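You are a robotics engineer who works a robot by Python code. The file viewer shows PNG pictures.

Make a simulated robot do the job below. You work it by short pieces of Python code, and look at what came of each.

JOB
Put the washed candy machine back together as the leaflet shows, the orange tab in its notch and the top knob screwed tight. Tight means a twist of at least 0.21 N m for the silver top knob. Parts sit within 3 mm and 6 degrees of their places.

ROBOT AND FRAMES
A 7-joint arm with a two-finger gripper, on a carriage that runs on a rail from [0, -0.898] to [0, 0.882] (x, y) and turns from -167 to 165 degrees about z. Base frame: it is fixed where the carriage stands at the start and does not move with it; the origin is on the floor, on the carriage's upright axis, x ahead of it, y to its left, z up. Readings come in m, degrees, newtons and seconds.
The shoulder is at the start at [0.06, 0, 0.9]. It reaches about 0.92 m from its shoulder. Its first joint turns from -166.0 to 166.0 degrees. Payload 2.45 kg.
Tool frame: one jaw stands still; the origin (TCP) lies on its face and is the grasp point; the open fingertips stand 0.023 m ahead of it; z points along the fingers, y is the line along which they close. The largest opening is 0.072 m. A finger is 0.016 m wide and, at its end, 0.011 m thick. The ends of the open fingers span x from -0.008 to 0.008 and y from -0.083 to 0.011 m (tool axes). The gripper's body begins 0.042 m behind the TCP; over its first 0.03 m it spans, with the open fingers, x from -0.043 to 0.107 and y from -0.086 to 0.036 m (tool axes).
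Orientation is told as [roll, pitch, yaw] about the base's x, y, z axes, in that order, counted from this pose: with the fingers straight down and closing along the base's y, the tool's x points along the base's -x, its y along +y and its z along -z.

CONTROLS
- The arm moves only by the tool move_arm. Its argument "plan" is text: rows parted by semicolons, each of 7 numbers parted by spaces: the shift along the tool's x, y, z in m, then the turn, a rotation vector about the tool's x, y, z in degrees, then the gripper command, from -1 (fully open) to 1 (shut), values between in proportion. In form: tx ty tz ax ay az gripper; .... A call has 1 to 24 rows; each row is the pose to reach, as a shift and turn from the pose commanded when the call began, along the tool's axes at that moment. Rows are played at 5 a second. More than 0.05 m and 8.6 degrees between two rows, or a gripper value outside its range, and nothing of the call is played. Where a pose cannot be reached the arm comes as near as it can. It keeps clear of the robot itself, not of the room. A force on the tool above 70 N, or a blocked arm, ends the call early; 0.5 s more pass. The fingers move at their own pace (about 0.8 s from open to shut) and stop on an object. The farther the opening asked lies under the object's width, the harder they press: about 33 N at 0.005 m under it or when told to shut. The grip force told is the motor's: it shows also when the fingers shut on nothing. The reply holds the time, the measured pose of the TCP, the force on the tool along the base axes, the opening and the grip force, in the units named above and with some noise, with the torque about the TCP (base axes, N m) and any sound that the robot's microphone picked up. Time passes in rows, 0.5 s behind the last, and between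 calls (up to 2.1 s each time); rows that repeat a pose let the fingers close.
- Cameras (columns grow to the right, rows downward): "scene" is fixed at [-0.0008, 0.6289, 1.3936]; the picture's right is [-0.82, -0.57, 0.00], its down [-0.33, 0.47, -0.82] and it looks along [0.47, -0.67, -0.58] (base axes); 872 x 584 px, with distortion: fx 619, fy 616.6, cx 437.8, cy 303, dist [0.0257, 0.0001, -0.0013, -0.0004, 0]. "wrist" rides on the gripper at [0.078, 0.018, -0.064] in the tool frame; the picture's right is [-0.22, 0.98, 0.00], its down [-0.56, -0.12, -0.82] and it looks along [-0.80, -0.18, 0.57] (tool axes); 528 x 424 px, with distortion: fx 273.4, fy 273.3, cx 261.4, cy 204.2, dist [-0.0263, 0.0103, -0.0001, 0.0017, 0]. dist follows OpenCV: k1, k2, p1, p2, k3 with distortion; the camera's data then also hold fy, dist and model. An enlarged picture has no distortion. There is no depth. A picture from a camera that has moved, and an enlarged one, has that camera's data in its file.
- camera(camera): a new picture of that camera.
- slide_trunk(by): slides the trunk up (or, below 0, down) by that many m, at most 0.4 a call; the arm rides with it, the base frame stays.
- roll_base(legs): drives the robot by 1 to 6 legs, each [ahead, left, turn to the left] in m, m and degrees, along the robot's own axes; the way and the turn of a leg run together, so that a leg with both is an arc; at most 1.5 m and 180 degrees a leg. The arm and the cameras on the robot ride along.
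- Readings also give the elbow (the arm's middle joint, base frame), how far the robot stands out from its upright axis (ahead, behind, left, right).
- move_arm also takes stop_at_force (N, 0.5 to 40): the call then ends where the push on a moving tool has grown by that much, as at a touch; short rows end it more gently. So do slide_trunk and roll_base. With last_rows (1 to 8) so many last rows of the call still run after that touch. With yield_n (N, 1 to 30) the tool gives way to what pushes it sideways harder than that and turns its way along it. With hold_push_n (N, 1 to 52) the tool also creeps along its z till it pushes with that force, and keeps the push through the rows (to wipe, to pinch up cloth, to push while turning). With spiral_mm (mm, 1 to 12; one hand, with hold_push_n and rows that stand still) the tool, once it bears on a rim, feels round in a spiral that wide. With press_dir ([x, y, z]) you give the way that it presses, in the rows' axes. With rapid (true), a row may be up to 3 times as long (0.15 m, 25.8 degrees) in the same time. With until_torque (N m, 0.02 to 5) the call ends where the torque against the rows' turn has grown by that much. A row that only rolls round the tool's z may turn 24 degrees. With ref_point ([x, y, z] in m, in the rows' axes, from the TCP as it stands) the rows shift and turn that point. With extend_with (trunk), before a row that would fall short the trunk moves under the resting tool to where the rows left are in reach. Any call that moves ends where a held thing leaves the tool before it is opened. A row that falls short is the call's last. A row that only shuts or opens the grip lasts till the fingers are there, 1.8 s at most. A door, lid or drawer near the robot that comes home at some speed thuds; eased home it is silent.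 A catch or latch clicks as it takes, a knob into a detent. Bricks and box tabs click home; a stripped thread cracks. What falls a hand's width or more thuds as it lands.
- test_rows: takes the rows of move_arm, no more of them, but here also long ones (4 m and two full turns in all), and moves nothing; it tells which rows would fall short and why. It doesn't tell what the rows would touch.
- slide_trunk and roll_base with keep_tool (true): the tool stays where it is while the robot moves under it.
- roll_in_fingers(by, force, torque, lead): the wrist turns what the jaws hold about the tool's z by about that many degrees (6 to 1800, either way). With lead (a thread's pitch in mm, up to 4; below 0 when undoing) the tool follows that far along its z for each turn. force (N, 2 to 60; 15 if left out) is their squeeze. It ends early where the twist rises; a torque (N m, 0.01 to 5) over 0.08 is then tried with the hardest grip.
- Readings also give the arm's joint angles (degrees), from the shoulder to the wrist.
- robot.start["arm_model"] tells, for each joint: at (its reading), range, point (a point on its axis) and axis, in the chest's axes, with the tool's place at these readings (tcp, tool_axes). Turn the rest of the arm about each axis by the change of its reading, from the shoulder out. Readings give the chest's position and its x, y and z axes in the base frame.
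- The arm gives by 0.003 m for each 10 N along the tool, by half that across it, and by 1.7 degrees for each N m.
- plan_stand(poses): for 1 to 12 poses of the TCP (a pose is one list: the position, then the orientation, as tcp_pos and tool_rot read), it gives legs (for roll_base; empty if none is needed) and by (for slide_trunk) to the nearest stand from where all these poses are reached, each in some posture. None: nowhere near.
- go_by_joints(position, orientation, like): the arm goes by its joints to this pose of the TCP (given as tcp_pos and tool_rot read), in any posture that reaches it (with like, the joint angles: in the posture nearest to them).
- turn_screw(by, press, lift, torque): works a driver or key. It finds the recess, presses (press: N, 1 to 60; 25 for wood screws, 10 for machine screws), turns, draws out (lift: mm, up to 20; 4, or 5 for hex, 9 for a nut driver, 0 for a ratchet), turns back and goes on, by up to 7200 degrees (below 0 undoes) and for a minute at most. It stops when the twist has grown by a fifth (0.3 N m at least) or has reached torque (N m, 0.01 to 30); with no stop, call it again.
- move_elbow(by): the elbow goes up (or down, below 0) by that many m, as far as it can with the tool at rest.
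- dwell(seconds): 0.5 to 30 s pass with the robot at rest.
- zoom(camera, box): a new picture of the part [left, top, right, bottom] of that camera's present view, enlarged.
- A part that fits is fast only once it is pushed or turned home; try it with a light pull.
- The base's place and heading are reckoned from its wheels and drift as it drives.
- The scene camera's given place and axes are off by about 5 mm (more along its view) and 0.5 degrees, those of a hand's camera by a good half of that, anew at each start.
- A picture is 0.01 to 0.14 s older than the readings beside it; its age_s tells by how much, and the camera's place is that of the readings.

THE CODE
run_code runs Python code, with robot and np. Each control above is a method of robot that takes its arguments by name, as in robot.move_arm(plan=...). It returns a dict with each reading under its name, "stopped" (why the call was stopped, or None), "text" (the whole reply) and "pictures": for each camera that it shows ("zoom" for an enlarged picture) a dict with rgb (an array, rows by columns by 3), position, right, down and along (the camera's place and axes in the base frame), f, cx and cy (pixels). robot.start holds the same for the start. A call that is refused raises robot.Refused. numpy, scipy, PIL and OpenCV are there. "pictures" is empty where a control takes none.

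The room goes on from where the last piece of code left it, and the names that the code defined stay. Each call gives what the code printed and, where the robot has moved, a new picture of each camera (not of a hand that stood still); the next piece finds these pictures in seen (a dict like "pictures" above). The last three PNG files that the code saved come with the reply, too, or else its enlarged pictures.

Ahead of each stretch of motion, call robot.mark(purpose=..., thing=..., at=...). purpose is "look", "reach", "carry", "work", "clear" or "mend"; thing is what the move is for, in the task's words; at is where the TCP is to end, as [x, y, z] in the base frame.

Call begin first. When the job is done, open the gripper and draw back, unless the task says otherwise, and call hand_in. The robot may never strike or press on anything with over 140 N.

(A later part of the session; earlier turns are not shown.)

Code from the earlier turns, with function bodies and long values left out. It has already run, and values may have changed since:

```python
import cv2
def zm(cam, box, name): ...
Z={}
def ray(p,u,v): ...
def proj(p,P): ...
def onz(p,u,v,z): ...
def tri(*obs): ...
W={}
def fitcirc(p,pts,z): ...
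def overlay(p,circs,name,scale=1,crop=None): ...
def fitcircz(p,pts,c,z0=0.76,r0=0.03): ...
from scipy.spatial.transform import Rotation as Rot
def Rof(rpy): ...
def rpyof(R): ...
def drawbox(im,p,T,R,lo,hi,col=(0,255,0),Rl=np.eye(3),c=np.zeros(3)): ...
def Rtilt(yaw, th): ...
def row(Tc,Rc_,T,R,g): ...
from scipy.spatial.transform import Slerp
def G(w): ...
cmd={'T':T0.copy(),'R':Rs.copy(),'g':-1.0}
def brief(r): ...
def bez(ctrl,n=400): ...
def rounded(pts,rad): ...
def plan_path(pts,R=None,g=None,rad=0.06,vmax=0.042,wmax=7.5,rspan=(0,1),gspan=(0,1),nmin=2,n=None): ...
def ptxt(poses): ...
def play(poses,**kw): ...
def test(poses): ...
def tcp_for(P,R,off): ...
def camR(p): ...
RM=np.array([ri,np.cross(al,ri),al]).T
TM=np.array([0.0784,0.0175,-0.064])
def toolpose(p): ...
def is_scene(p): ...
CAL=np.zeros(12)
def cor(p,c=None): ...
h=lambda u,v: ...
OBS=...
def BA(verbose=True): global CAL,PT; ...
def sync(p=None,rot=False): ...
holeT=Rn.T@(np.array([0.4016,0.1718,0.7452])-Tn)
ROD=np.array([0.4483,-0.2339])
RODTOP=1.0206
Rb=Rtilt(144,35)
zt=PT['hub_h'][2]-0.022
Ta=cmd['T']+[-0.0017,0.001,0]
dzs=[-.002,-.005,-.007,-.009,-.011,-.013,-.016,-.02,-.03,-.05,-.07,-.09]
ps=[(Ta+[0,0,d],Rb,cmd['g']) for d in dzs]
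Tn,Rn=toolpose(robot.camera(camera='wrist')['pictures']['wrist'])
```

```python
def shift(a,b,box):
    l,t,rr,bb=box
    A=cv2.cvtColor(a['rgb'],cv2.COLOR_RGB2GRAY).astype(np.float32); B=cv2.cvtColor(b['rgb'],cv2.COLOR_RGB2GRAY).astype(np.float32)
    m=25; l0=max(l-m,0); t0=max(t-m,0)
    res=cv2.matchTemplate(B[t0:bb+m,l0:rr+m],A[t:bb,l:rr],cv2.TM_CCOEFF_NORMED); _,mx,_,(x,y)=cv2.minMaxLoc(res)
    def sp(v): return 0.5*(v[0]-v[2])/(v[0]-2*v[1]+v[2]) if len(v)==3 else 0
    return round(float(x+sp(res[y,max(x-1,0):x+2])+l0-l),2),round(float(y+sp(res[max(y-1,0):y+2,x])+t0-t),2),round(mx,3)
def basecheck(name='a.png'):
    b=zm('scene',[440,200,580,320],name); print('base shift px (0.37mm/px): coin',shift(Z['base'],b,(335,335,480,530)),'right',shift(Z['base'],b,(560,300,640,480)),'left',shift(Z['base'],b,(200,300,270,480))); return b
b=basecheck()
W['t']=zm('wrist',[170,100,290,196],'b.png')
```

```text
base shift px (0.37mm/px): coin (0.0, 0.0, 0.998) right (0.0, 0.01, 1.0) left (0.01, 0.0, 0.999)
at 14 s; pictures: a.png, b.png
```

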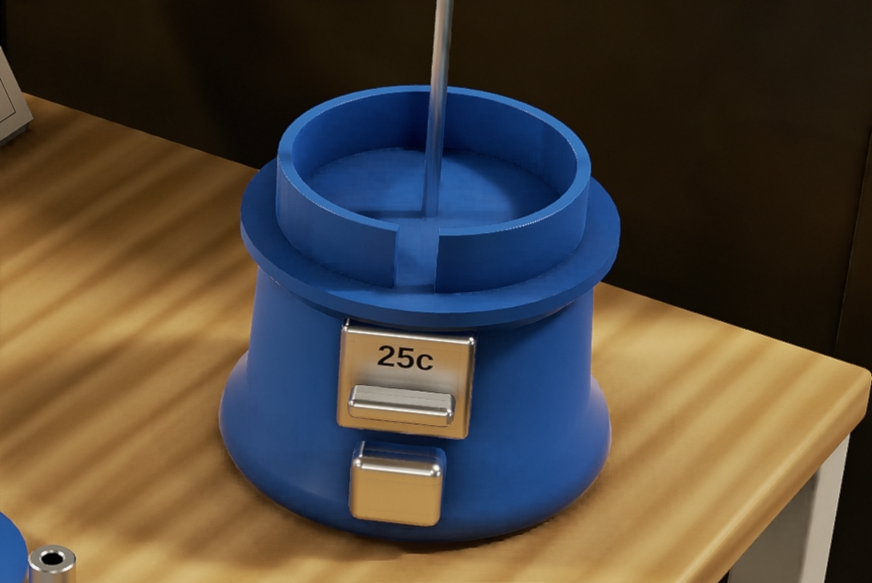

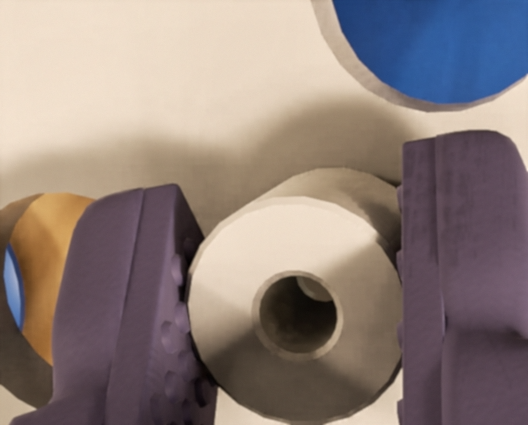

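```python
cmd['T']=Tn.copy(); cmd['R']=Rb
Tb=Ta+[-0.0004,-0.0001,0]
dzs=[-.028,-.033,-.043,-.063,-.083,-.103,-.123,-.143,-.158,-.163,-.168,-.173,-.178,-.182,-.185,-.187,-.188]
ps=[(Tb+[0,0,d],Rb,cmd['g']) for d in dzs]
r=play(ps,stop_at_force=9)
Tn,Rn=toolpose(robot.camera(camera='wrist')['pictures']['wrist']); print(Tn-Ta,rpyof(Rn))
b=basecheck()
```

```text
{'time': 21.8, 'tcp_pos': [0.4372, -0.2363, 0.8795], 'tool_rot': [-0.1, 34.9, 143.7], 'wrist_force': [0.4, 0.8, -0.3], 'wrist_torque': [0.01, 0.0, 0.02], 'width': 0.0207, 'gripper_force': 30.1, 'joint angles': [-103.1, -22.3, -125.0, 133.8, -107.0, 25.5, -86.0], 'stopped': None}
  EXTRA {"joints allow a turn about the tool's z of": [310.0, -100.0]}
  meas-cmd mm [ 0.89    2.1306 -0.122 ] deg [ 0.1252  0.0324 -0.2427]
[-0.0007  0.0009 -0.1871] [  0.0216  35.0211 143.9076]
base shift px (0.37mm/px): coin (0.01, 0.0, 0.999) right (0.01, -0.02, 1.0) left (-0.0, 0.01, 0.999)
at 22 s; pictures: scene, wrist, a.png
```

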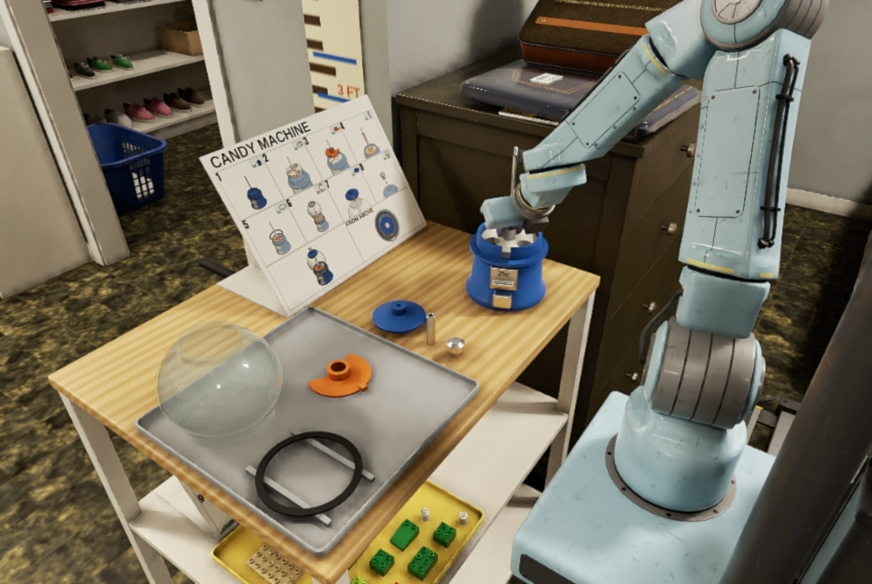

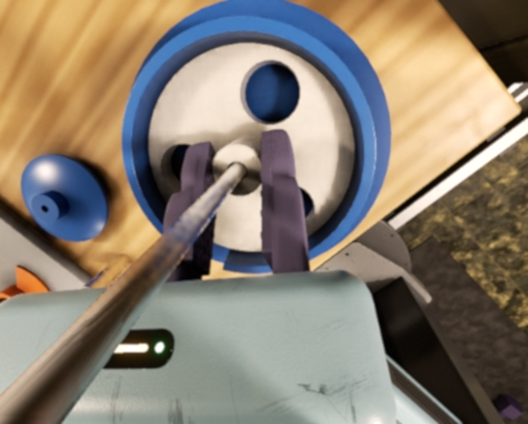

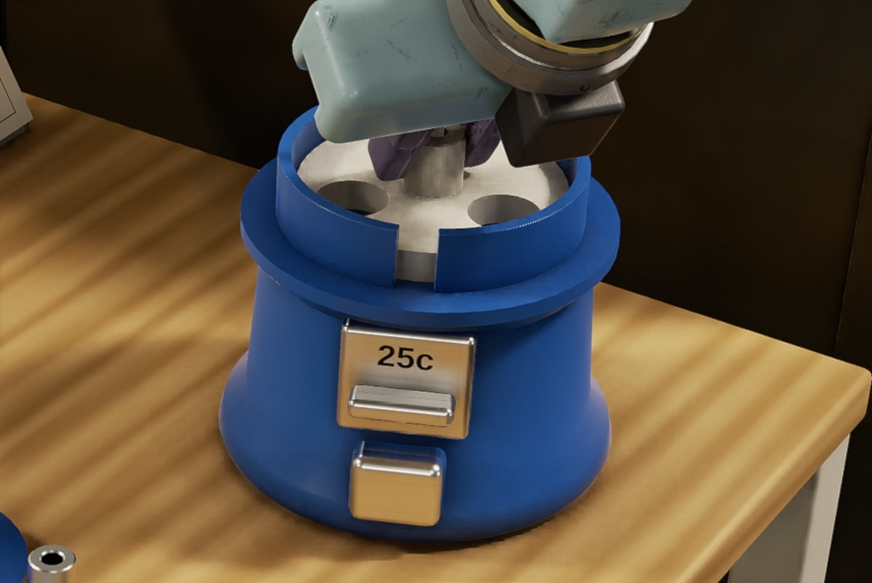

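```python
sync()
T1=cmd['T']+[0,0,-0.001]
ps=[(T1,Rb,cmd['g']),(T1,Rb,G(0.031)),(T1+Rb@[0,0.002,0],Rb,G(0.031)),(T1+Rb@[0,0.004,-0.008],Rb,G(0.031)),(T1+Rb@[0,0.004,-0.025],Rb,G(0.031)),(T1+Rb@[0,0.004,-0.045],Rb,G(0.031))]
ORC=np.array([0.5377,0.1294,0.7597])
Tpre=tcp_for(ORC+[0,0,0.035],Rb,(0,-0.024,0.014))
sv=dict(cmd); cmd.update(T=ps[-1][0],g=ps[-1][2])
ps2=plan_path([cmd['T']+[-0.02,0.035,0.02],Tpre+[0,0,0.10],Tpre],g=G(0.052),rad=[0.03,0.12])
cmd.update(sv)
test(ps+ps2)
```

```text
sync d mm [-0.3152  1.0365  0.8684] deg [-0.0267 -0.0066 -0.1047]
19 every row is in reach
at 22 s; pictures: scene, wrist
```

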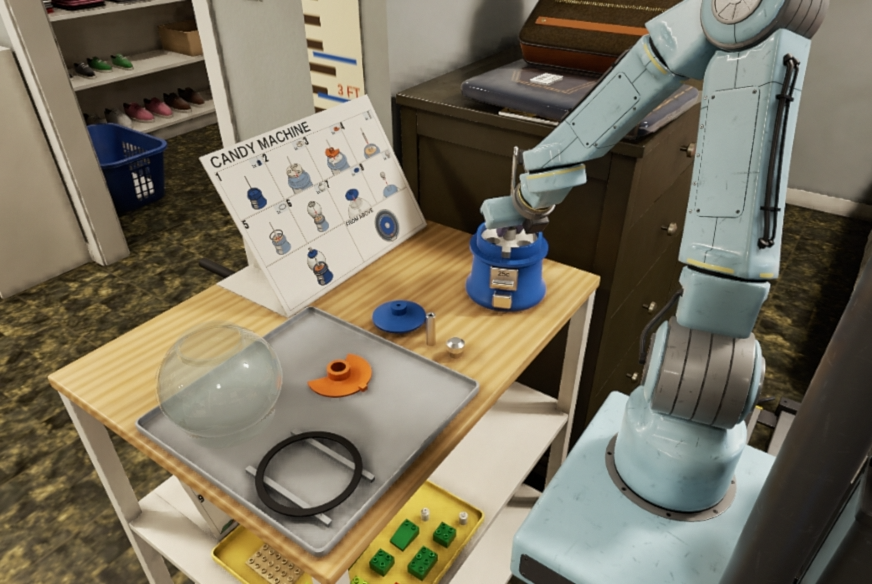

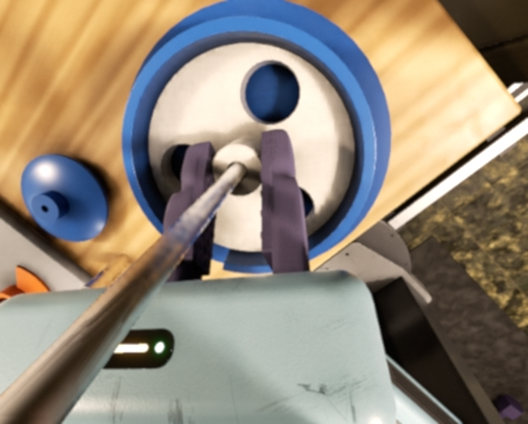

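```python
def sdbox(P,lo,hi):
    lo=np.array(lo);hi=np.array(hi); q=np.abs(P-(lo+hi)/2)-(hi-lo)/2
    return np.linalg.norm(np.maximum(q,0),axis=1)+np.minimum(q.max(1),0)
def sdcyl(P,r_,z0,z1):
    q=np.stack([np.linalg.norm(P[:,:2],axis=1)-r_,np.abs(P[:,2]-(z0+z1)/2)-(z1-z0)/2],1)
    return np.linalg.norm(np.maximum(q,0),axis=1)+np.minimum(q.max(1),0)
def sdcap(P,a,b,r_):
    a=np.array(a);b=np.array(b); t=np.clip((P-a)@(b-a)/((b-a)@(b-a)),0,1); return np.linalg.norm(P-a-t[:,None]*(b-a),axis=1)-r_
def handsd(P,w):
    return {'fix':np.minimum(sdbox(P,(-.008,0,-.042),(.008,.011,.0235)),sdbox(P,(-.009,0,-.042),(.009,.017,-.002))),
    'mov':np.minimum(sdbox(P,(-.008,-w-.011,-.042),(.008,-w,.0235)),sdbox(P,(-.009,-w-.017,-.042),(.009,-w,-.002))),
    'body':sdbox(P,(-.021,-.086,-.078),(.021,.032,-.042)),'motor':sdbox(P,(-.043,-.005,-.08),(-.015,.036,-.042)),
    'flange':sdcyl(P,.038,-.13,-.076),'wrist':sdcap(P,(0,0,-.17),(0,0,-.19),.065),
    'cam':sdbox((P-TM)@RM,(-.0125,-.0125,-.026),(.0125,.0125,0)),'brk':sdcap(P,(.035,.008,-.092),(.088,.02,-.073),.008)}
def cylpts(c,r_,z0,z1,top=True):
    t=np.linspace(0,2*np.pi,max(12,int(r_*2*np.pi/0.003)),endpoint=False)
    o=[np.stack([c[0]+r_*np.cos(t),c[1]+r_*np.sin(t),z+0*t],1) for z in np.linspace(z0,z1,max(2,int((z1-z0)/0.003)))]
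    return np.vstack(o)
def globepts(c,z0):
    return np.vstack([cylpts(c,np.sqrt(max(0.081**2-(h_-0.065)**2,0.043**2)),z0+h_,z0+h_+.002) for h_ in np.arange(0,0.139,0.004)])
OB={'rod':cylpts(ROD,.003,.84,1.0205),'wall':cylpts(ROD,.0565,.84,.8625),'base':cylpts(ROD,.07,.74,.839),'whub':cylpts(ROD,.011,.85,.873),
'sleeve':cylpts((.4698,-.022),.008,.74,.798),'knob':cylpts((.42,-.02),.015,.74,.77),'lid':cylpts((.5533,-.0423),.014,.74,.772),'globe':globepts((.607,.284),.743)}
def clear(poses,skip=()):
    best={}; prev=(cmd['T'],cmd['R'],cmd['g'])
    for i,cur in enumerate(poses):
        sl=Slerp([0,1],Rot.from_matrix([prev[1],cur[1]]))
        for u in (.2,.4,.6,.8,1):
            T=prev[0]*(1-u)+cur[0]*u; R=sl(u).as_matrix(); w=(1-cur[2])*0.036
            for n,P in OB.items():
                if n in skip or np.linalg.norm(P.mean(0)-T)>0.4: continue
                for k,d in handsd((P-T)@R,w).items():
                    m=d.min()
                    if m<best.get((n,k),(0.02,))[0]: best[(n,k)]=(round(float(m),4),i)
        prev=cur
    print(best)
clear(ps+ps2)
back=np.array([np.cos(np.radians(144)),np.sin(np.radians(144)),0])
ps=[(T1,Rb,cmd['g']),(T1,Rb,G(0.031)),(T1+Rb@[0,0.002,0],Rb,G(0.031))]
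sv=dict(cmd); cmd.update(T=ps[-1][0],g=ps[-1][2])
ps2=plan_path([cmd['T']+Rb@[0,0.002,0]+back*0.08+[0,0,0.06],Tpre+[-0.01,-0.02,0.10],Tpre],g=G(0.052),rad=[0.035,0.12],gspan=(0.15,1))
cmd.update(sv); clear(ps+ps2); print(len(ps2))
```

```text
{('rod', 'fix'): (0.0071, 1), ('rod', 'mov'): (-0.001, 0), ('rod', 'body'): (0.0118, 0), ('rod', 'flange'): (0.0181, 0), ('rod', 'cam'): (0.0121, 7), ('rod', 'brk'): (0.0136, 0), ('whub', 'fix'): (-0.0009, 1), ('whub', 'mov'): (-0.0045, 0)}
{('rod', 'fix'): (0.0071, 1), ('rod', 'mov'): (-0.001, 0), ('rod', 'body'): (0.0118, 0), ('rod', 'flange'): (0.0181, 0), ('rod', 'cam'): (0.0131, 3), ('rod', 'brk'): (0.0136, 0), ('whub', 'fix'): (-0.0009, 1), ('whub', 'mov'): (-0.0045, 0)}
15
at 22 s; pictures: none, as the robot has not moved
```

```python
robot.mark(purpose='clear',thing='white wheel',at=list(map(float,ps[-1][0])))
r=play(ps)
robot.mark(purpose='reach',thing='orange plate with the tab',at=list(map(float,Tpre)))
r=play(ps2)
W['or2']=zm('wrist',[130,60,340,230],'a.png')
b=basecheck('b.png')
```

```text
{'time': 22.9, 'tcp_pos': [0.4372, -0.2395, 0.8799], 'tool_rot': [-0.1, 34.9, 143.8], 'wrist_force': [-0.6, 0.3, -0.9], 'wrist_torque': [-0.02, -0.03, 0.04], 'width': 0.0307, 'gripper_force': 0.1, 'joint angles': [-102.8, -22.6, -125.0, 133.9, -107.5, 25.4, -85.8], 'stopped': None}
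  EXTRA {"joints allow a turn about the tool's z of": [310.0, -100.0]}
  meas-cmd mm [ 2.3808 -0.4878  0.4096] deg [ 0.1251  0.0325 -0.1427]
{'time': 27.3, 'tcp_pos': [0.5184, 0.1145, 0.8059], 'tool_rot': [0.3, 34.9, 144.0], 'wrist_force': [0.6, 0.0, 0.3], 'wrist_torque': [0.01, -0.02, 0.01], 'width': 0.052, 'gripper_force': 0.0, 'joint angles': [-63.1, 41.5, -50.4, 123.8, -1.0, 10.2, -122.1], 'stopped': None}
  EXTRA {"joints allow a turn about the tool's z of": [360.0, -110.0]}
  meas-cmd mm [ 1.3033 -0.2035 -0.2681] deg [-0.1402  0.2254 -0.1719]
base shift px (0.37mm/px): coin (-0.05, 0.05, 0.921) right (-24.1, 25.0, 0.087) left (-0.01, 0.04, 0.99)
at 27 s; pictures: scene, wrist, a.png, b.png
```

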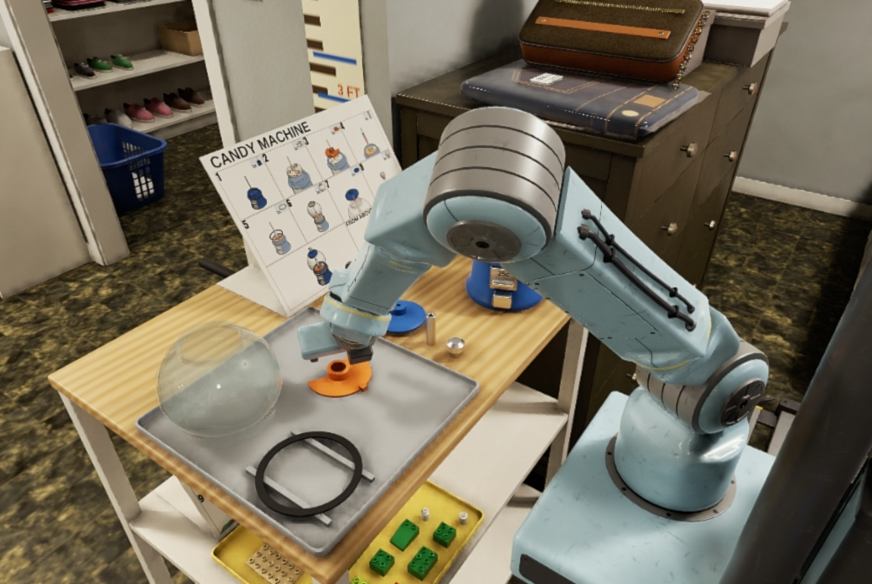

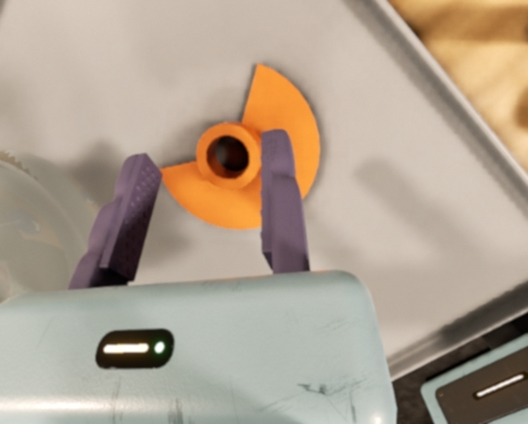

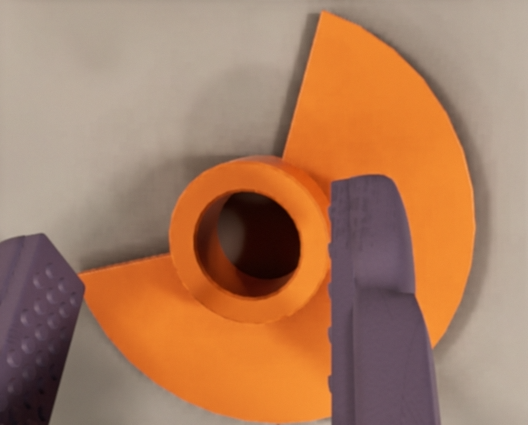

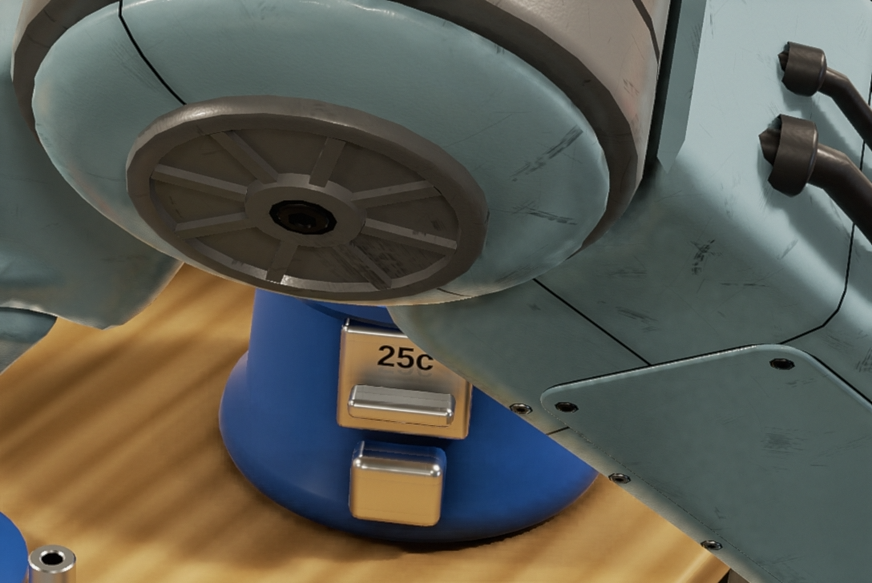

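```python
OBS['or'].append((W['or2'],247.5,243.5)); OBS['oc1'].append((W['or2'],321,11.5))
s=BA(False); print(CAL,PT['or'],PT['oc1'],PT['oc2'],PT['rodtop'],np.abs(s.fun).max())
oc=fitcirc(cor(W['or2']),[(194,242),(301,245),(247,190),(248,297)],PT['or'][2]); print(oc, fitcirc(cor(W['or2']),[(169,240),(247,161),(250,324),(192,186),(195,300),(305,302)],PT['or'][2]-.0005))
W['gl1']=zm('wrist',[0,140,150,300],'b.png')
sync()
Tg=tcp_for((*oc[0][:2],0.7603),Rb,(0,-0.0188,0.014))
ps=plan_path([Tg+Rb@[0,0.002,0]+[0,0,0.013],Tg],vmax=0.012)
ps+=[(Tg,Rb,G(0.026))]*2
clear(ps)
assert np.linalg.norm(oc[0][:2]-ORC[:2])<0.003
robot.mark(purpose='reach',thing='orange plate with the tab',at=list(map(float,Tg)))
r=play(ps)
W['og']=zm('wrist',[110,30,370,270],'a.png')
print(toolpose(W['og'])[0]-Tg)
```

```text
[ 0.0015  0.004  -0.0073  0.0029 -0.0026 -0.     -0.0011 -0.0002 -0.0024
 -0.0016  0.0009  0.0014] [0.5375 0.1295 0.7607] [0.559  0.0851 0.7467] [0.5642 0.1718 0.7471] [ 0.4483 -0.2334  1.0207] 2.802331343241875
(array([0.5374, 0.1298, 0.0119]), np.float64(9.5313415042474e-05)) (array([0.5371, 0.1302, 0.0178]), np.float64(0.00045029248580923803))
sync d mm [ 0.5659 -0.1828 -1.0065] deg [-0.1571  0.1836 -0.2781]
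{('globe', 'body'): (0.0175, 5)}
{'time': 29.2, 'tcp_pos': [0.5204, 0.1201, 0.7723], 'tool_rot': [-0.3, 35.1, 143.8], 'wrist_force': [-0.2, -0.4, -0.7], 'wrist_torque': [0.03, 0.02, -0.04], 'width': 0.0349, 'gripper_force': 28.8, 'joint angles': [-61.1, 45.4, -47.2, 123.9, 1.2, 5.6, -119.0], 'stopped': None}
  EXTRA {'mean force': [-0.12, -0.19, -0.06], "joints allow a turn about the tool's z of": [360.0, -120.0]}
  meas-cmd mm [0.5184 0.8185 0.5319] deg [ 0.1395 -0.2255 -0.0277]
[-0.0005  0.0004  0.0007]
at 29 s; pictures: scene, wrist, b.png, a.png
```

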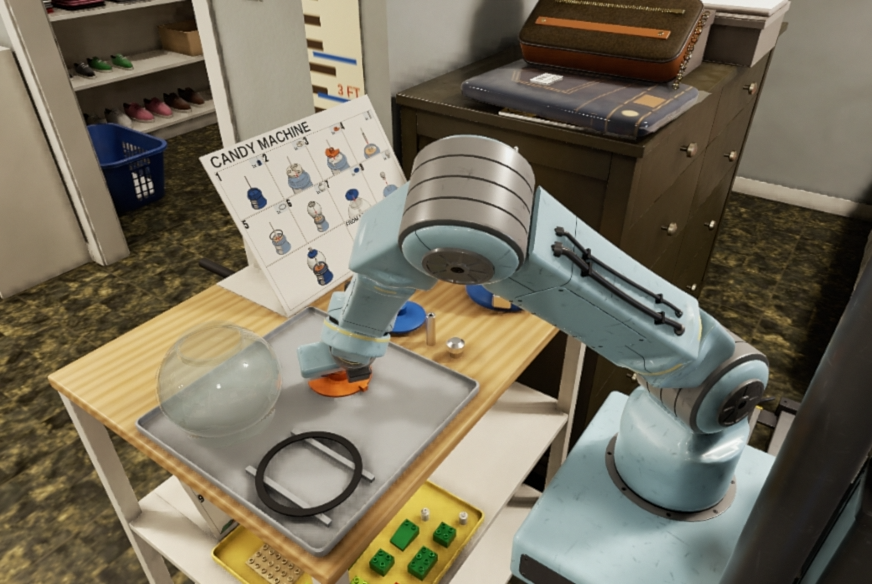

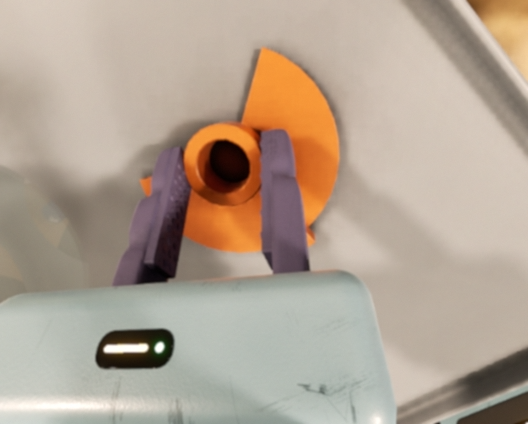

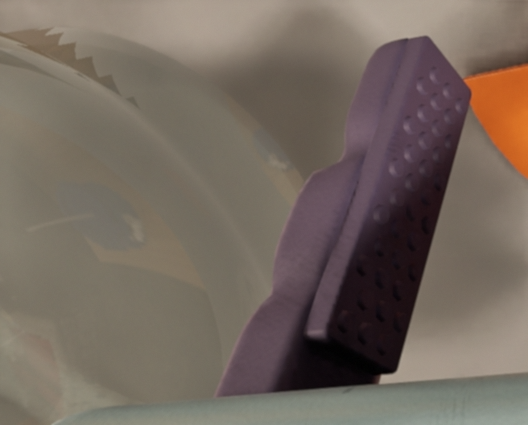

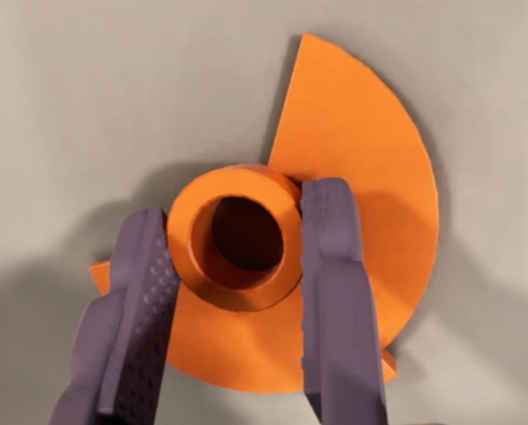

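```python
p=cor(W['og']); Tn,Rn=toolpose(W['og'])
c1=onz(p,305,33,0.7469); c2=onz(p,89,266,0.7469); oc=fitcirc(p,[(188,240),(284,243),(236,195),(237,288)],0.7607)[0]
ch=c2-c1; tabaz=np.degrees(np.arctan2(ch[0],-ch[1])); print(c1,c2,oc,tabaz)
orT=Rb.T@(np.array([*oc[:2],0.7439])-Tn); print(orT)
NOTCH=114.0
yo=144+NOTCH-tabaz%360; Ro=Rtilt(yo,35); print(yo)
ROD=np.array([0.4483,-0.2333])
sync()
Ttop=tcp_for((*ROD,RODTOP+0.035),Ro,orT); Tin=tcp_for((*ROD,RODTOP+0.006),Ro,orT)
ps=plan_path([cmd['T']+[0,-0.008,0.10],(0.47,-0.07,1.085),Ttop,Tin],R=Ro,rad=[0.07,0.12,0.03],rspan=(0.2,0.9))
clear(ps); test(ps+[(tcp_for((*ROD,0.851),Ro,orT),Ro,cmd['g'])])
robot.mark(purpose='carry',thing='orange plate with the tab',at=list(map(float,tcp_for((*ROD,0.851),Ro,orT))))
r=play(ps)
W['oh']=zm('wrist',[110,30,370,270],'a.png')
Z['oh']=zm('scene',[440,110,590,270],'b.png')
print(toolpose(W['oh'])[0]-Tin)
```

```text
[0.5577 0.0846 0.7469] [0.5637 0.1703 0.7469] [0.5366 0.1292 0.0118] 175.98550695687652
[-0.0095 -0.0178  0.0282]
82.01449304312348
sync d mm [-0.5313  0.4246  0.7168] deg [ 0.193  -0.1153 -0.2373]
{('globe', 'body'): (0.0176, 0), ('rod', 'mov'): (0.0121, 15), ('rod', 'fix'): (0.0186, 15)}
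17 every row is in reach
{'time': 32.9, 'tcp_pos': [0.4331, -0.2232, 1.0556], 'tool_rot': [0.0, 35.0, 81.9], 'wrist_force': [0.1, 0.6, -0.1], 'wrist_torque': [0.01, -0.01, -0.01], 'width': 0.0349, 'gripper_force': 29.0, 'joint angles': [-45.3, 27.7, -86.2, 105.6, -20.7, 64.0, -133.7], 'stopped': None}
  EXTRA {"joints allow a turn about the tool's z of": [360.0, -60.0]}
  meas-cmd mm [ 1.2616 -0.7135  0.4151] deg [ 0.      0.     -0.1145]
[ 0.0008 -0.0005  0.0003]
at 33 s; pictures: scene, wrist, a.png, b.png
```

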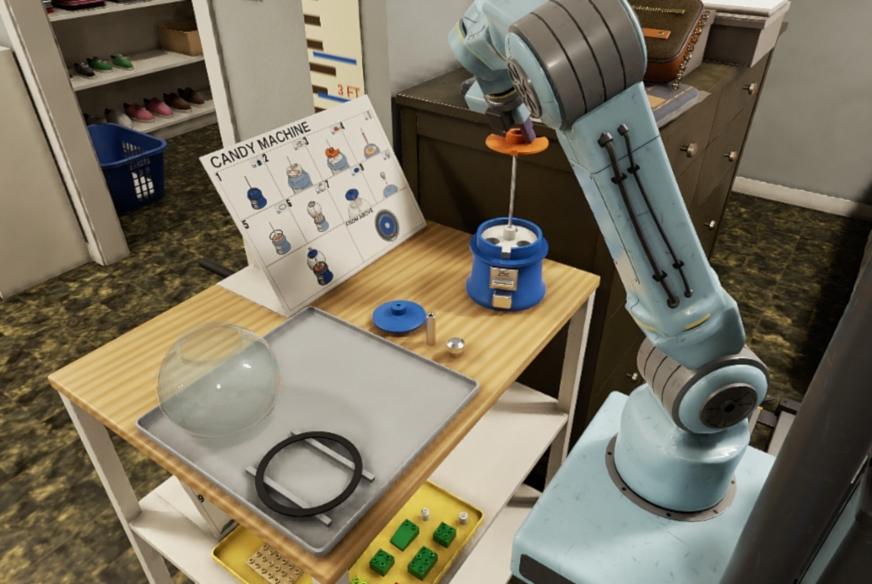

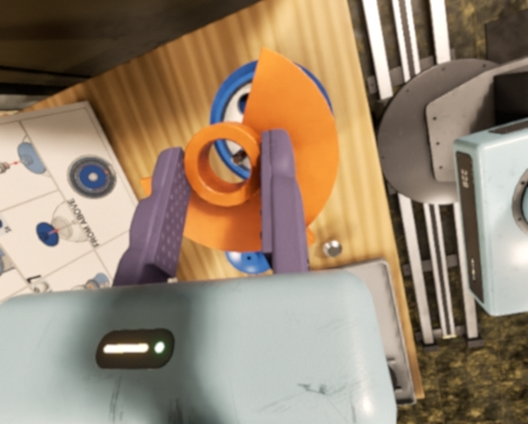

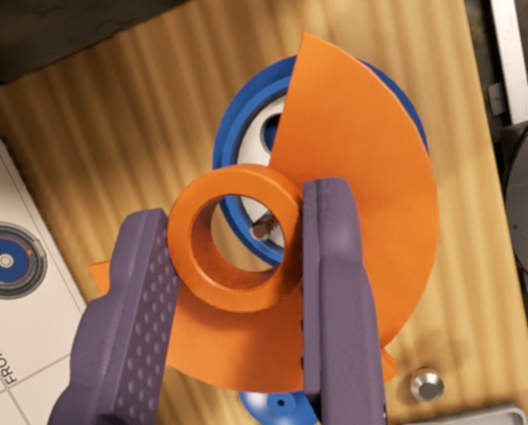

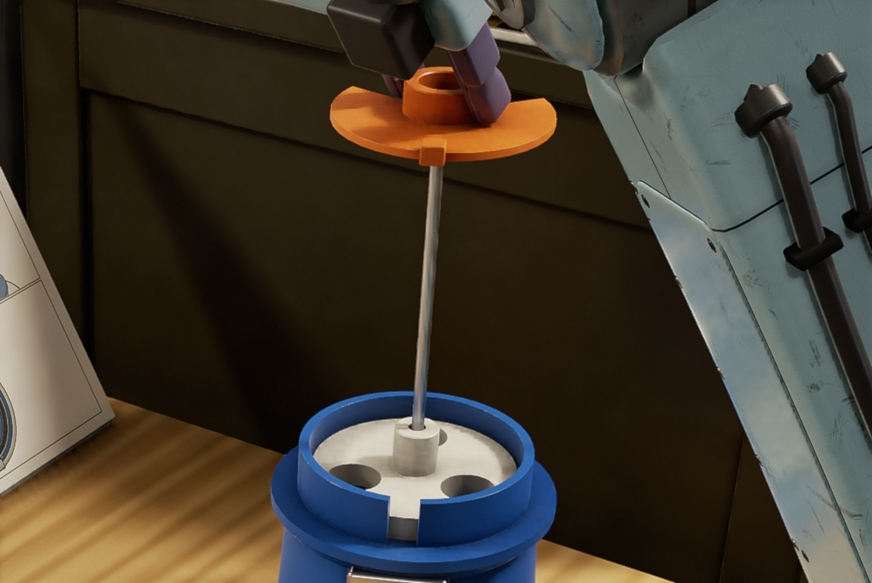

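```python
W['oh2']=zm('wrist',[190,120,290,200],'a.png')
sync()
Tl=tcp_for((*ROD,0.877),Ro,orT)
ps=plan_path([Tin+[0,0,-0.01],Tl],vmax=0.022)
clear(ps)
r=play(ps)
W['ol']=zm('wrist',[110,30,370,280],'b.png')
Z['ol']=zm('scene',[460,190,560,270],'c.png')
print(toolpose(W['ol'])[0]-Tl)
```

```text
sync d mm [ 0.7594 -0.5212  0.2762] deg [ 0.1471  0.0234 -0.196 ]
{('rod', 'fix'): (0.0146, 1), ('rod', 'mov'): (0.0051, 4), ('rod', 'body'): (0.0129, 5), ('whub', 'mov'): (0.0088, 9), ('whub', 'fix'): (0.0113, 9)}
{'time': 35.1, 'tcp_pos': [0.4323, -0.2241, 0.9062], 'tool_rot': [0.1, 35.0, 82.0], 'wrist_force': [-0.1, -0.4, -0.3], 'wrist_torque': [0.01, 0.01, 0.03], 'width': 0.0349, 'gripper_force': 28.8, 'joint angles': [-34.9, 36.9, -71.8, 120.6, -5.5, 37.6, -123.3], 'stopped': None}
  EXTRA {"joints allow a turn about the tool's z of": [360.0, -90.0]}
  meas-cmd mm [ 0.4616 -1.6135  0.6151] deg [ 0.0114  0.0811 -0.0719]
[ 0.0008 -0.0013  0.0025]
at 35 s; pictures: scene, wrist, a.png, b.png, c.png
```

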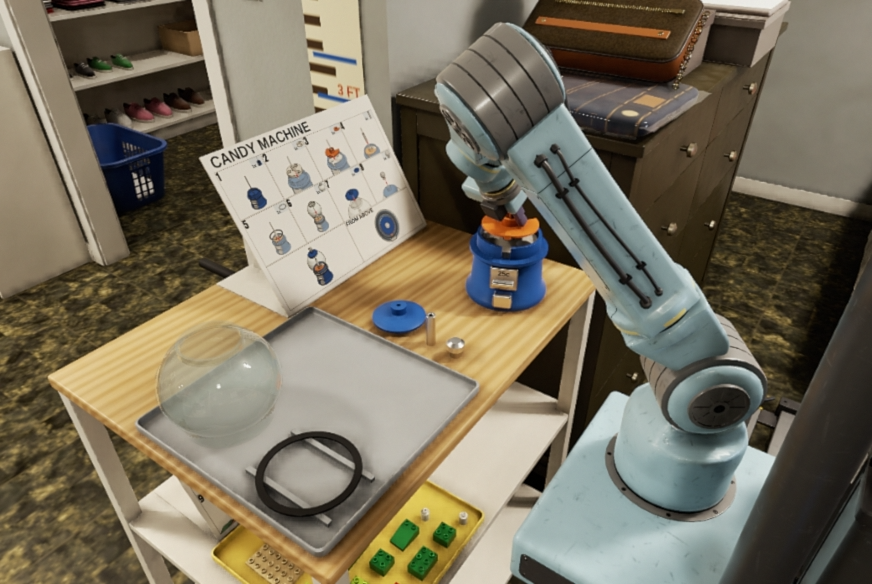

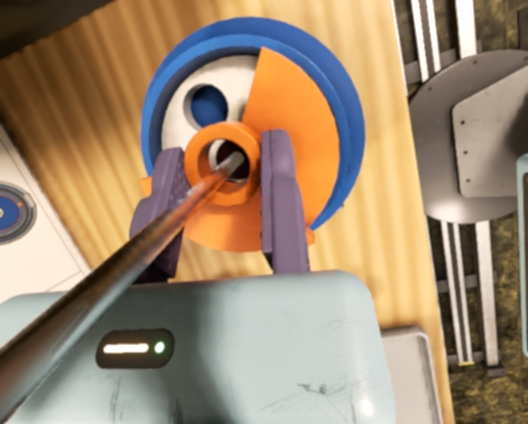

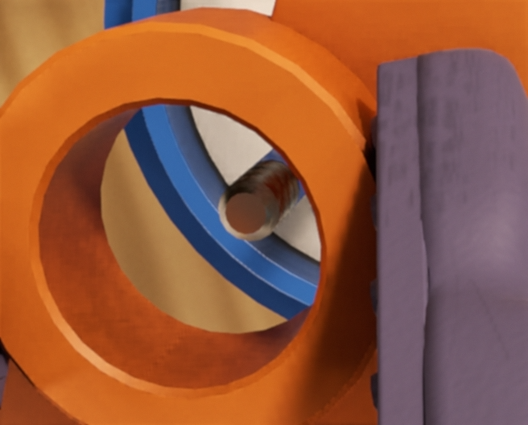

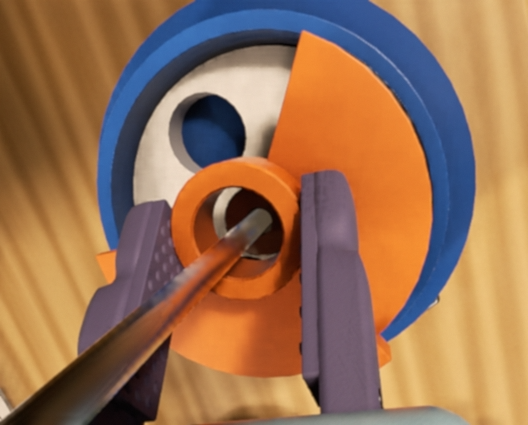

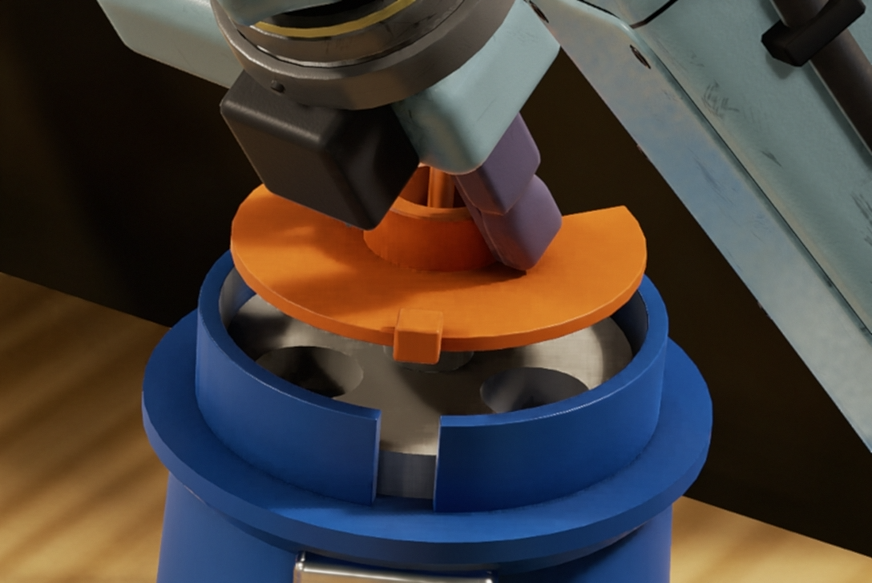

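```python
OBS['rodtop'].append((W['oh2'],245,213.5))
OBS['oc1_l']=[(Z['ol'],625,206),(W['ol'],302.5,30.5)]
OBS['lid'].append((W['oh'],281,403))
s=BA(False); print(CAL,PT['rodtop'],PT['foot'],PT['oc1_l'],np.abs(s.fun).max())
Tn,Rn=toolpose(W['ol']); print('bore',Tn+Rn@orT, Tn+Ro@orT)
zb=(Tn+Rn@orT)[2]
p=cor(Z['ol'])
print('tab',onz(p,393,361,zb),onz(p,438,364,zb),'notch',onz(p,377,420,.8624),onz(p,440,425,.8624))
W['ol2']=zm('wrist',[190,120,290,200],'a.png')
overlay(cor(W['ol2']),[(*PT['foot'][:2],0.8728,0.011),(*(Tn+Rn@orT),0.012),(*(Tn+Rn@orT+[0,0,.0168]),0.012),(*PT['foot'][:2],0.8728,0.003),(*PT['foot'][:2],0.9,0.003)],'a.png',2)
overlay(p,[(*PT['foot'][:2],0.8624,0.0565),(*(Tn+Rn@orT+[0,0,.003]),0.0495)],'b.png',1)
```

```text
[ 0.0028  0.0053 -0.0063  0.0041 -0.0039 -0.     -0.001  -0.0008 -0.0028
 -0.0026  0.0017  0.0017] [ 0.4482 -0.2325  1.0205] [ 0.4481 -0.2324  0.839 ] [ 0.4195 -0.2751  0.8813] 3.711358131896967
bore [ 0.4492 -0.2346  0.8795] [ 0.4491 -0.2346  0.8795]
tab [ 0.4288 -0.1784  0.8795] [ 0.4195 -0.1832  0.8795] notch [ 0.4322 -0.1789  0.8624] [ 0.4189 -0.1853  0.8624]
at 35 s; pictures: a.png, b.png
```

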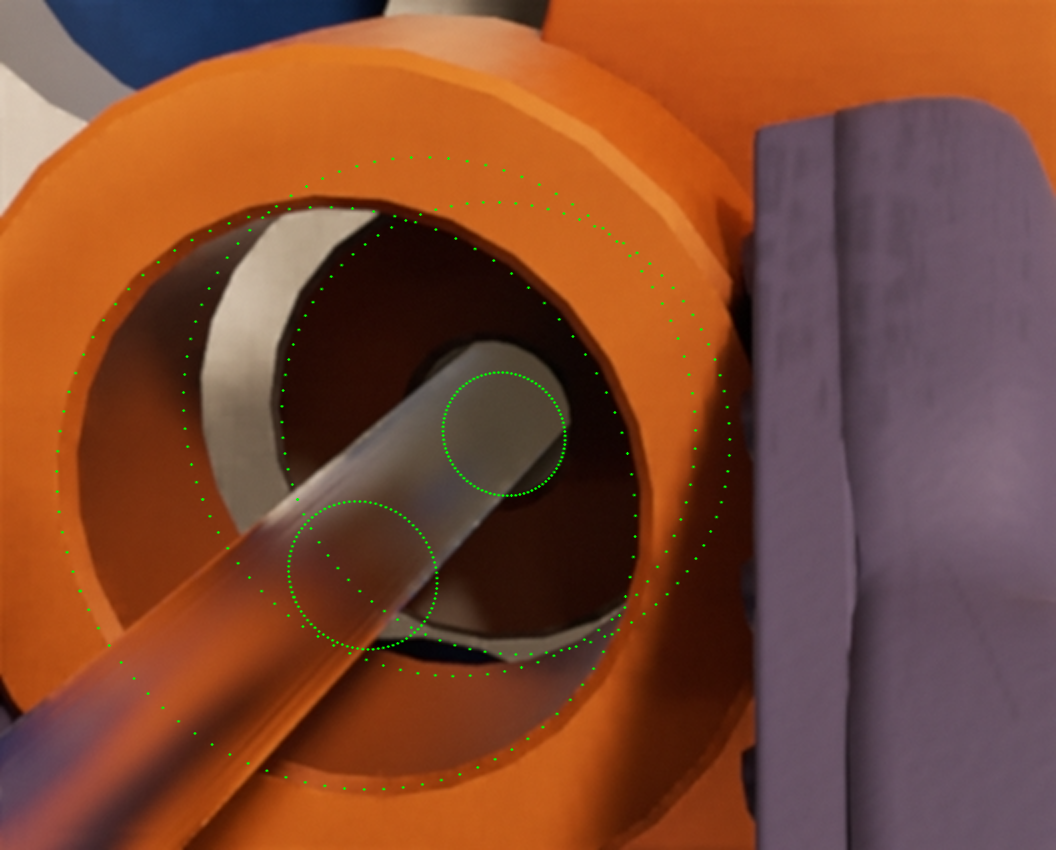

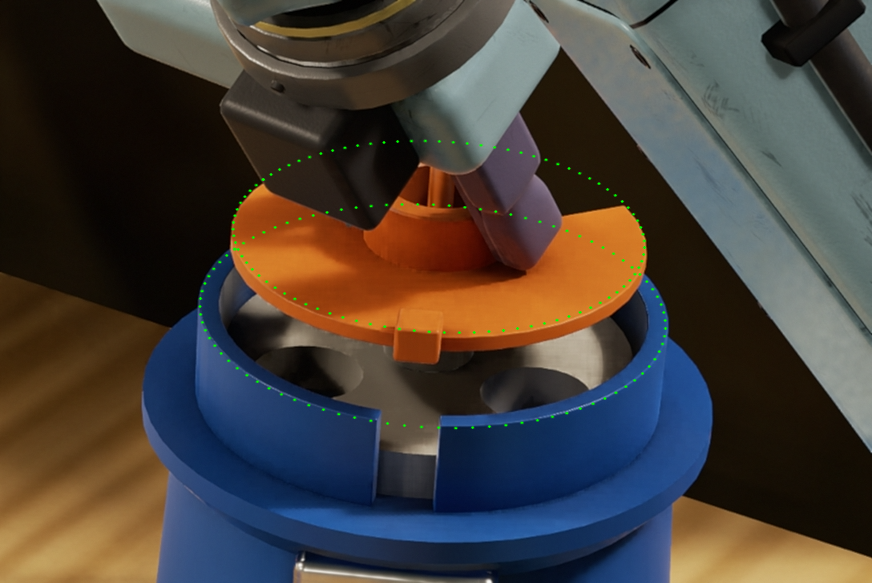

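```python
p=cor(W['ol2'])
a=fitcirc(p,[h(*q) for q in [(272,410),(297,293),(378,211),(286,497),(500,640),(600,617),(420,623)]],0.8723);b=fitcirc(p,[h(*q) for q in [(201,380),(230,275),(240,525),(515,662),(600,625),(285,213)]],0.8785)
print(a,b); d=a[0][:2]-b[0][:2]; print(d)
assert np.linalg.norm(d)<0.003
sync()
Ro2=Rtilt(yo-0.8,35)
Bc=cmd['T']+Ro@orT+[*d,0]
ps=[(tcp_for(Bc+[0,0,dz],Ro2,orT),Ro2,cmd['g']) for dz in (-.001,-.003,-.005,-.007,-.009,-.012,-.015,-.018,-.021,-.024,-.026,-.0275)]
r=play(ps,stop_at_force=6)
Z['ol3']=zm('scene',[460,200,560,280],'c.png')
Tn,Rn=toolpose(robot.camera(camera='wrist')['pictures']['wrist']); print(Tn+Rn@orT,Bc)
```

```text
(array([ 0.4487, -0.2332,  0.011 ]), np.float64(0.00016744449184061434)) (array([ 0.4487, -0.2346,  0.0119]), np.float64(0.00012209847943822627))
[-0.      0.0014]
sync d mm [ 0.8342 -1.312   2.4657] deg [ 0.0183 -0.0992 -0.1192]
{'time': 38.4, 'tcp_pos': [0.4318, -0.2205, 0.8791], 'tool_rot': [-0.1, 35.0, 81.2], 'wrist_force': [0.3, -0.1, -0.3], 'wrist_torque': [-0.04, -0.02, -0.01], 'width': 0.0349, 'gripper_force': 29.1, 'joint angles': [-32.7, 39.0, -68.4, 122.2, -3.0, 33.8, -120.7], 'stopped': "stopped in row 12: the force on the tool changed by as much as was asked; the commanded pose now lies on the row's line, as far along as the tool got"}
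  EXTRA {"joints allow a turn about the tool's z of": [360.0, -90.0], 'stopped in row 12': "the force on the tool changed by as much as was asked; the commanded pose now lies on the row's line, as far along as the tool got"}
time: 38.4
tcp_pos: [0.4318, -0.2205, 0.8791]
tool_rot: [-0.1, 35.0, 81.2]
wrist_force: [0.3, -0.1, -0.3]
wrist_torque: [-0.04, -0.02, -0.01]
width: 0.0349
gripper_force: 29.1
joint angles: [-32.7, 39.0, -68.4, 122.2, -3.0, 33.8, -120.7]
elbow: [0.3048, 0.1128, 1.2079]
joints allow a turn about the tool's z of: [360.0, -90.0]
trunk travel left (down, up): [-0.383, 0.207]
robot x, y, heading: [0.0, 0.0006, -0.3]
stands out: [0.519, 0.228, 1.092, 1.108]
chest position: [-0.0007, -0.0008, 0.8994]
chest axes: [[1.0, 0.0, 0.0], [0.0, 1.0, 0.0], [0.0, 0.0, 1.0]]
stopped in row 12: the force on the tool changed by as much as was asked; the commanded pose now lies on the row's line, as far along as the tool got
[ 0.4502 -0.2327  0.8517] [ 0.4491 -0.2332  0.8795]
at 38 s; pictures: scene, wrist, c.png
```

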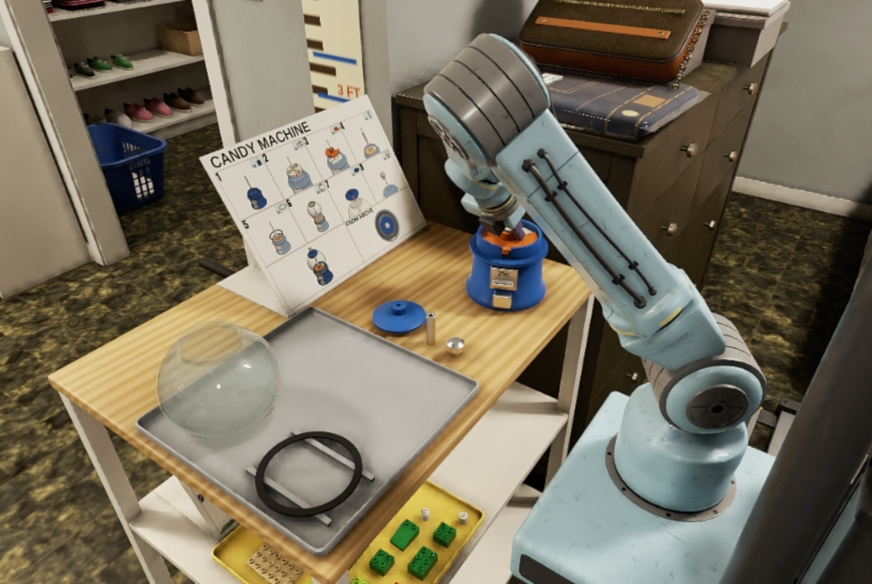

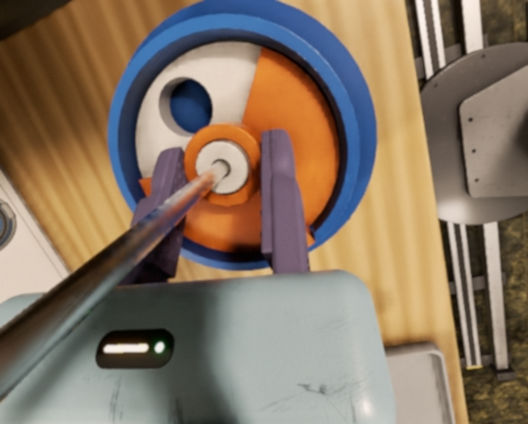

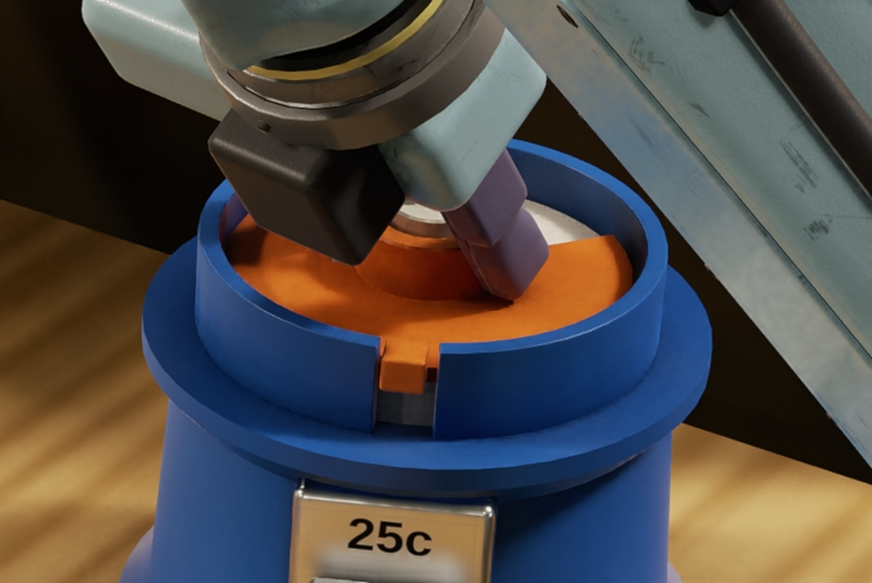

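```python
cmd['R']=Ro2; sync()
T1=cmd['T'].copy()
ps=[(T1,Ro2,G(0.044)),(T1+Ro2@[0,0.002,0],Ro2,G(0.044))]
SL=np.array([*PT['sleeve'][:2],0.785]); print(SL,PT['sleeve'])
Tpre=tcp_for(SL+[0,0,0.045],Ro2,(0,-0.014,0.008))
def azv(a): return np.array([np.cos(np.radians(a)),np.sin(np.radians(a)),0])
sv=dict(cmd); cmd.update(T=ps[-1][0],g=ps[-1][2])
ps2=plan_path([cmd['T']+Ro2@[0,0.002,0]+azv(81)*0.035+[0,0,0.05],Tpre+[-0.005,-0.02,0.08],Tpre],g=G(0.034),rad=[0.035,0.07],gspan=(0.3,1),vmax=0.035)
cmd.update(sv); clear(ps+ps2); test(ps+ps2)
robot.mark(purpose='clear',thing='orange plate with the tab',at=list(map(float,ps[-1][0])))
r=play(ps)
robot.mark(purpose='reach',thing='silver sleeve',at=list(map(float,Tpre)))
r=play(ps2)
W['sl']=zm('wrist',[190,100,320,205],'a.png')
b=basecheck('b.png')
```

```text
sync d mm [ 2.0131 -1.1062  1.1229] deg [-0.0501 -0.102  -0.1005]
[ 0.4692 -0.0216  0.785 ] [ 0.4692 -0.0216  0.7985]
{('rod', 'fix'): (0.0132, 0), ('rod', 'body'): (0.0139, 1), ('rod', 'cam'): (0.0187, 0), ('wall', 'mov'): (0.0164, 0), ('whub', 'fix'): (0.0052, 0), ('whub', 'mov'): (0.0145, 3), ('sleeve', 'fix'): (0.0162, 12), ('sleeve', 'mov'): (0.0187, 12)}
13 every row is in reach
{'time': 39.4, 'tcp_pos': [0.4304, -0.2204, 0.8809], 'tool_rot': [-0.1, 34.9, 81.0], 'wrist_force': [1.0, -0.1, 0.4], 'wrist_torque': [0.01, 0.03, 0.02], 'width': 0.0437, 'gripper_force': 0.0, 'joint angles': [-32.9, 38.9, -68.5, 122.6, -3.0, 33.5, -120.6], 'stopped': None}
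  EXTRA {"joints allow a turn about the tool's z of": [360.0, -90.0]}
  meas-cmd mm [-1.4366  0.9007  0.6771] deg [ 0.0861 -0.0964 -0.1572]
{'time': 42.1, 'tcp_pos': [0.4543, -0.014, 0.8342], 'tool_rot': [-0.2, 34.9, 81.1], 'wrist_force': [-0.4, 0.2, -1.3], 'wrist_torque': [0.01, -0.02, 0.04], 'width': 0.0338, 'gripper_force': 0.1, 'joint angles': [-60.0, 48.7, -68.3, 121.9, 1.7, 48.7, -106.5], 'stopped': None}
  EXTRA {"joints allow a turn about the tool's z of": [360.0, -110.0]}
  meas-cmd mm [-1.7914  0.9116 -2.3532] deg [ 0.0736 -0.1774  0.0001]
base shift px (0.37mm/px): coin (-0.13, 1.56, 0.272) right (-24.17, -25.0, 0.116) left (-0.34, 25.0, 0.245)
at 42 s; pictures: scene, wrist, a.png, b.png
```

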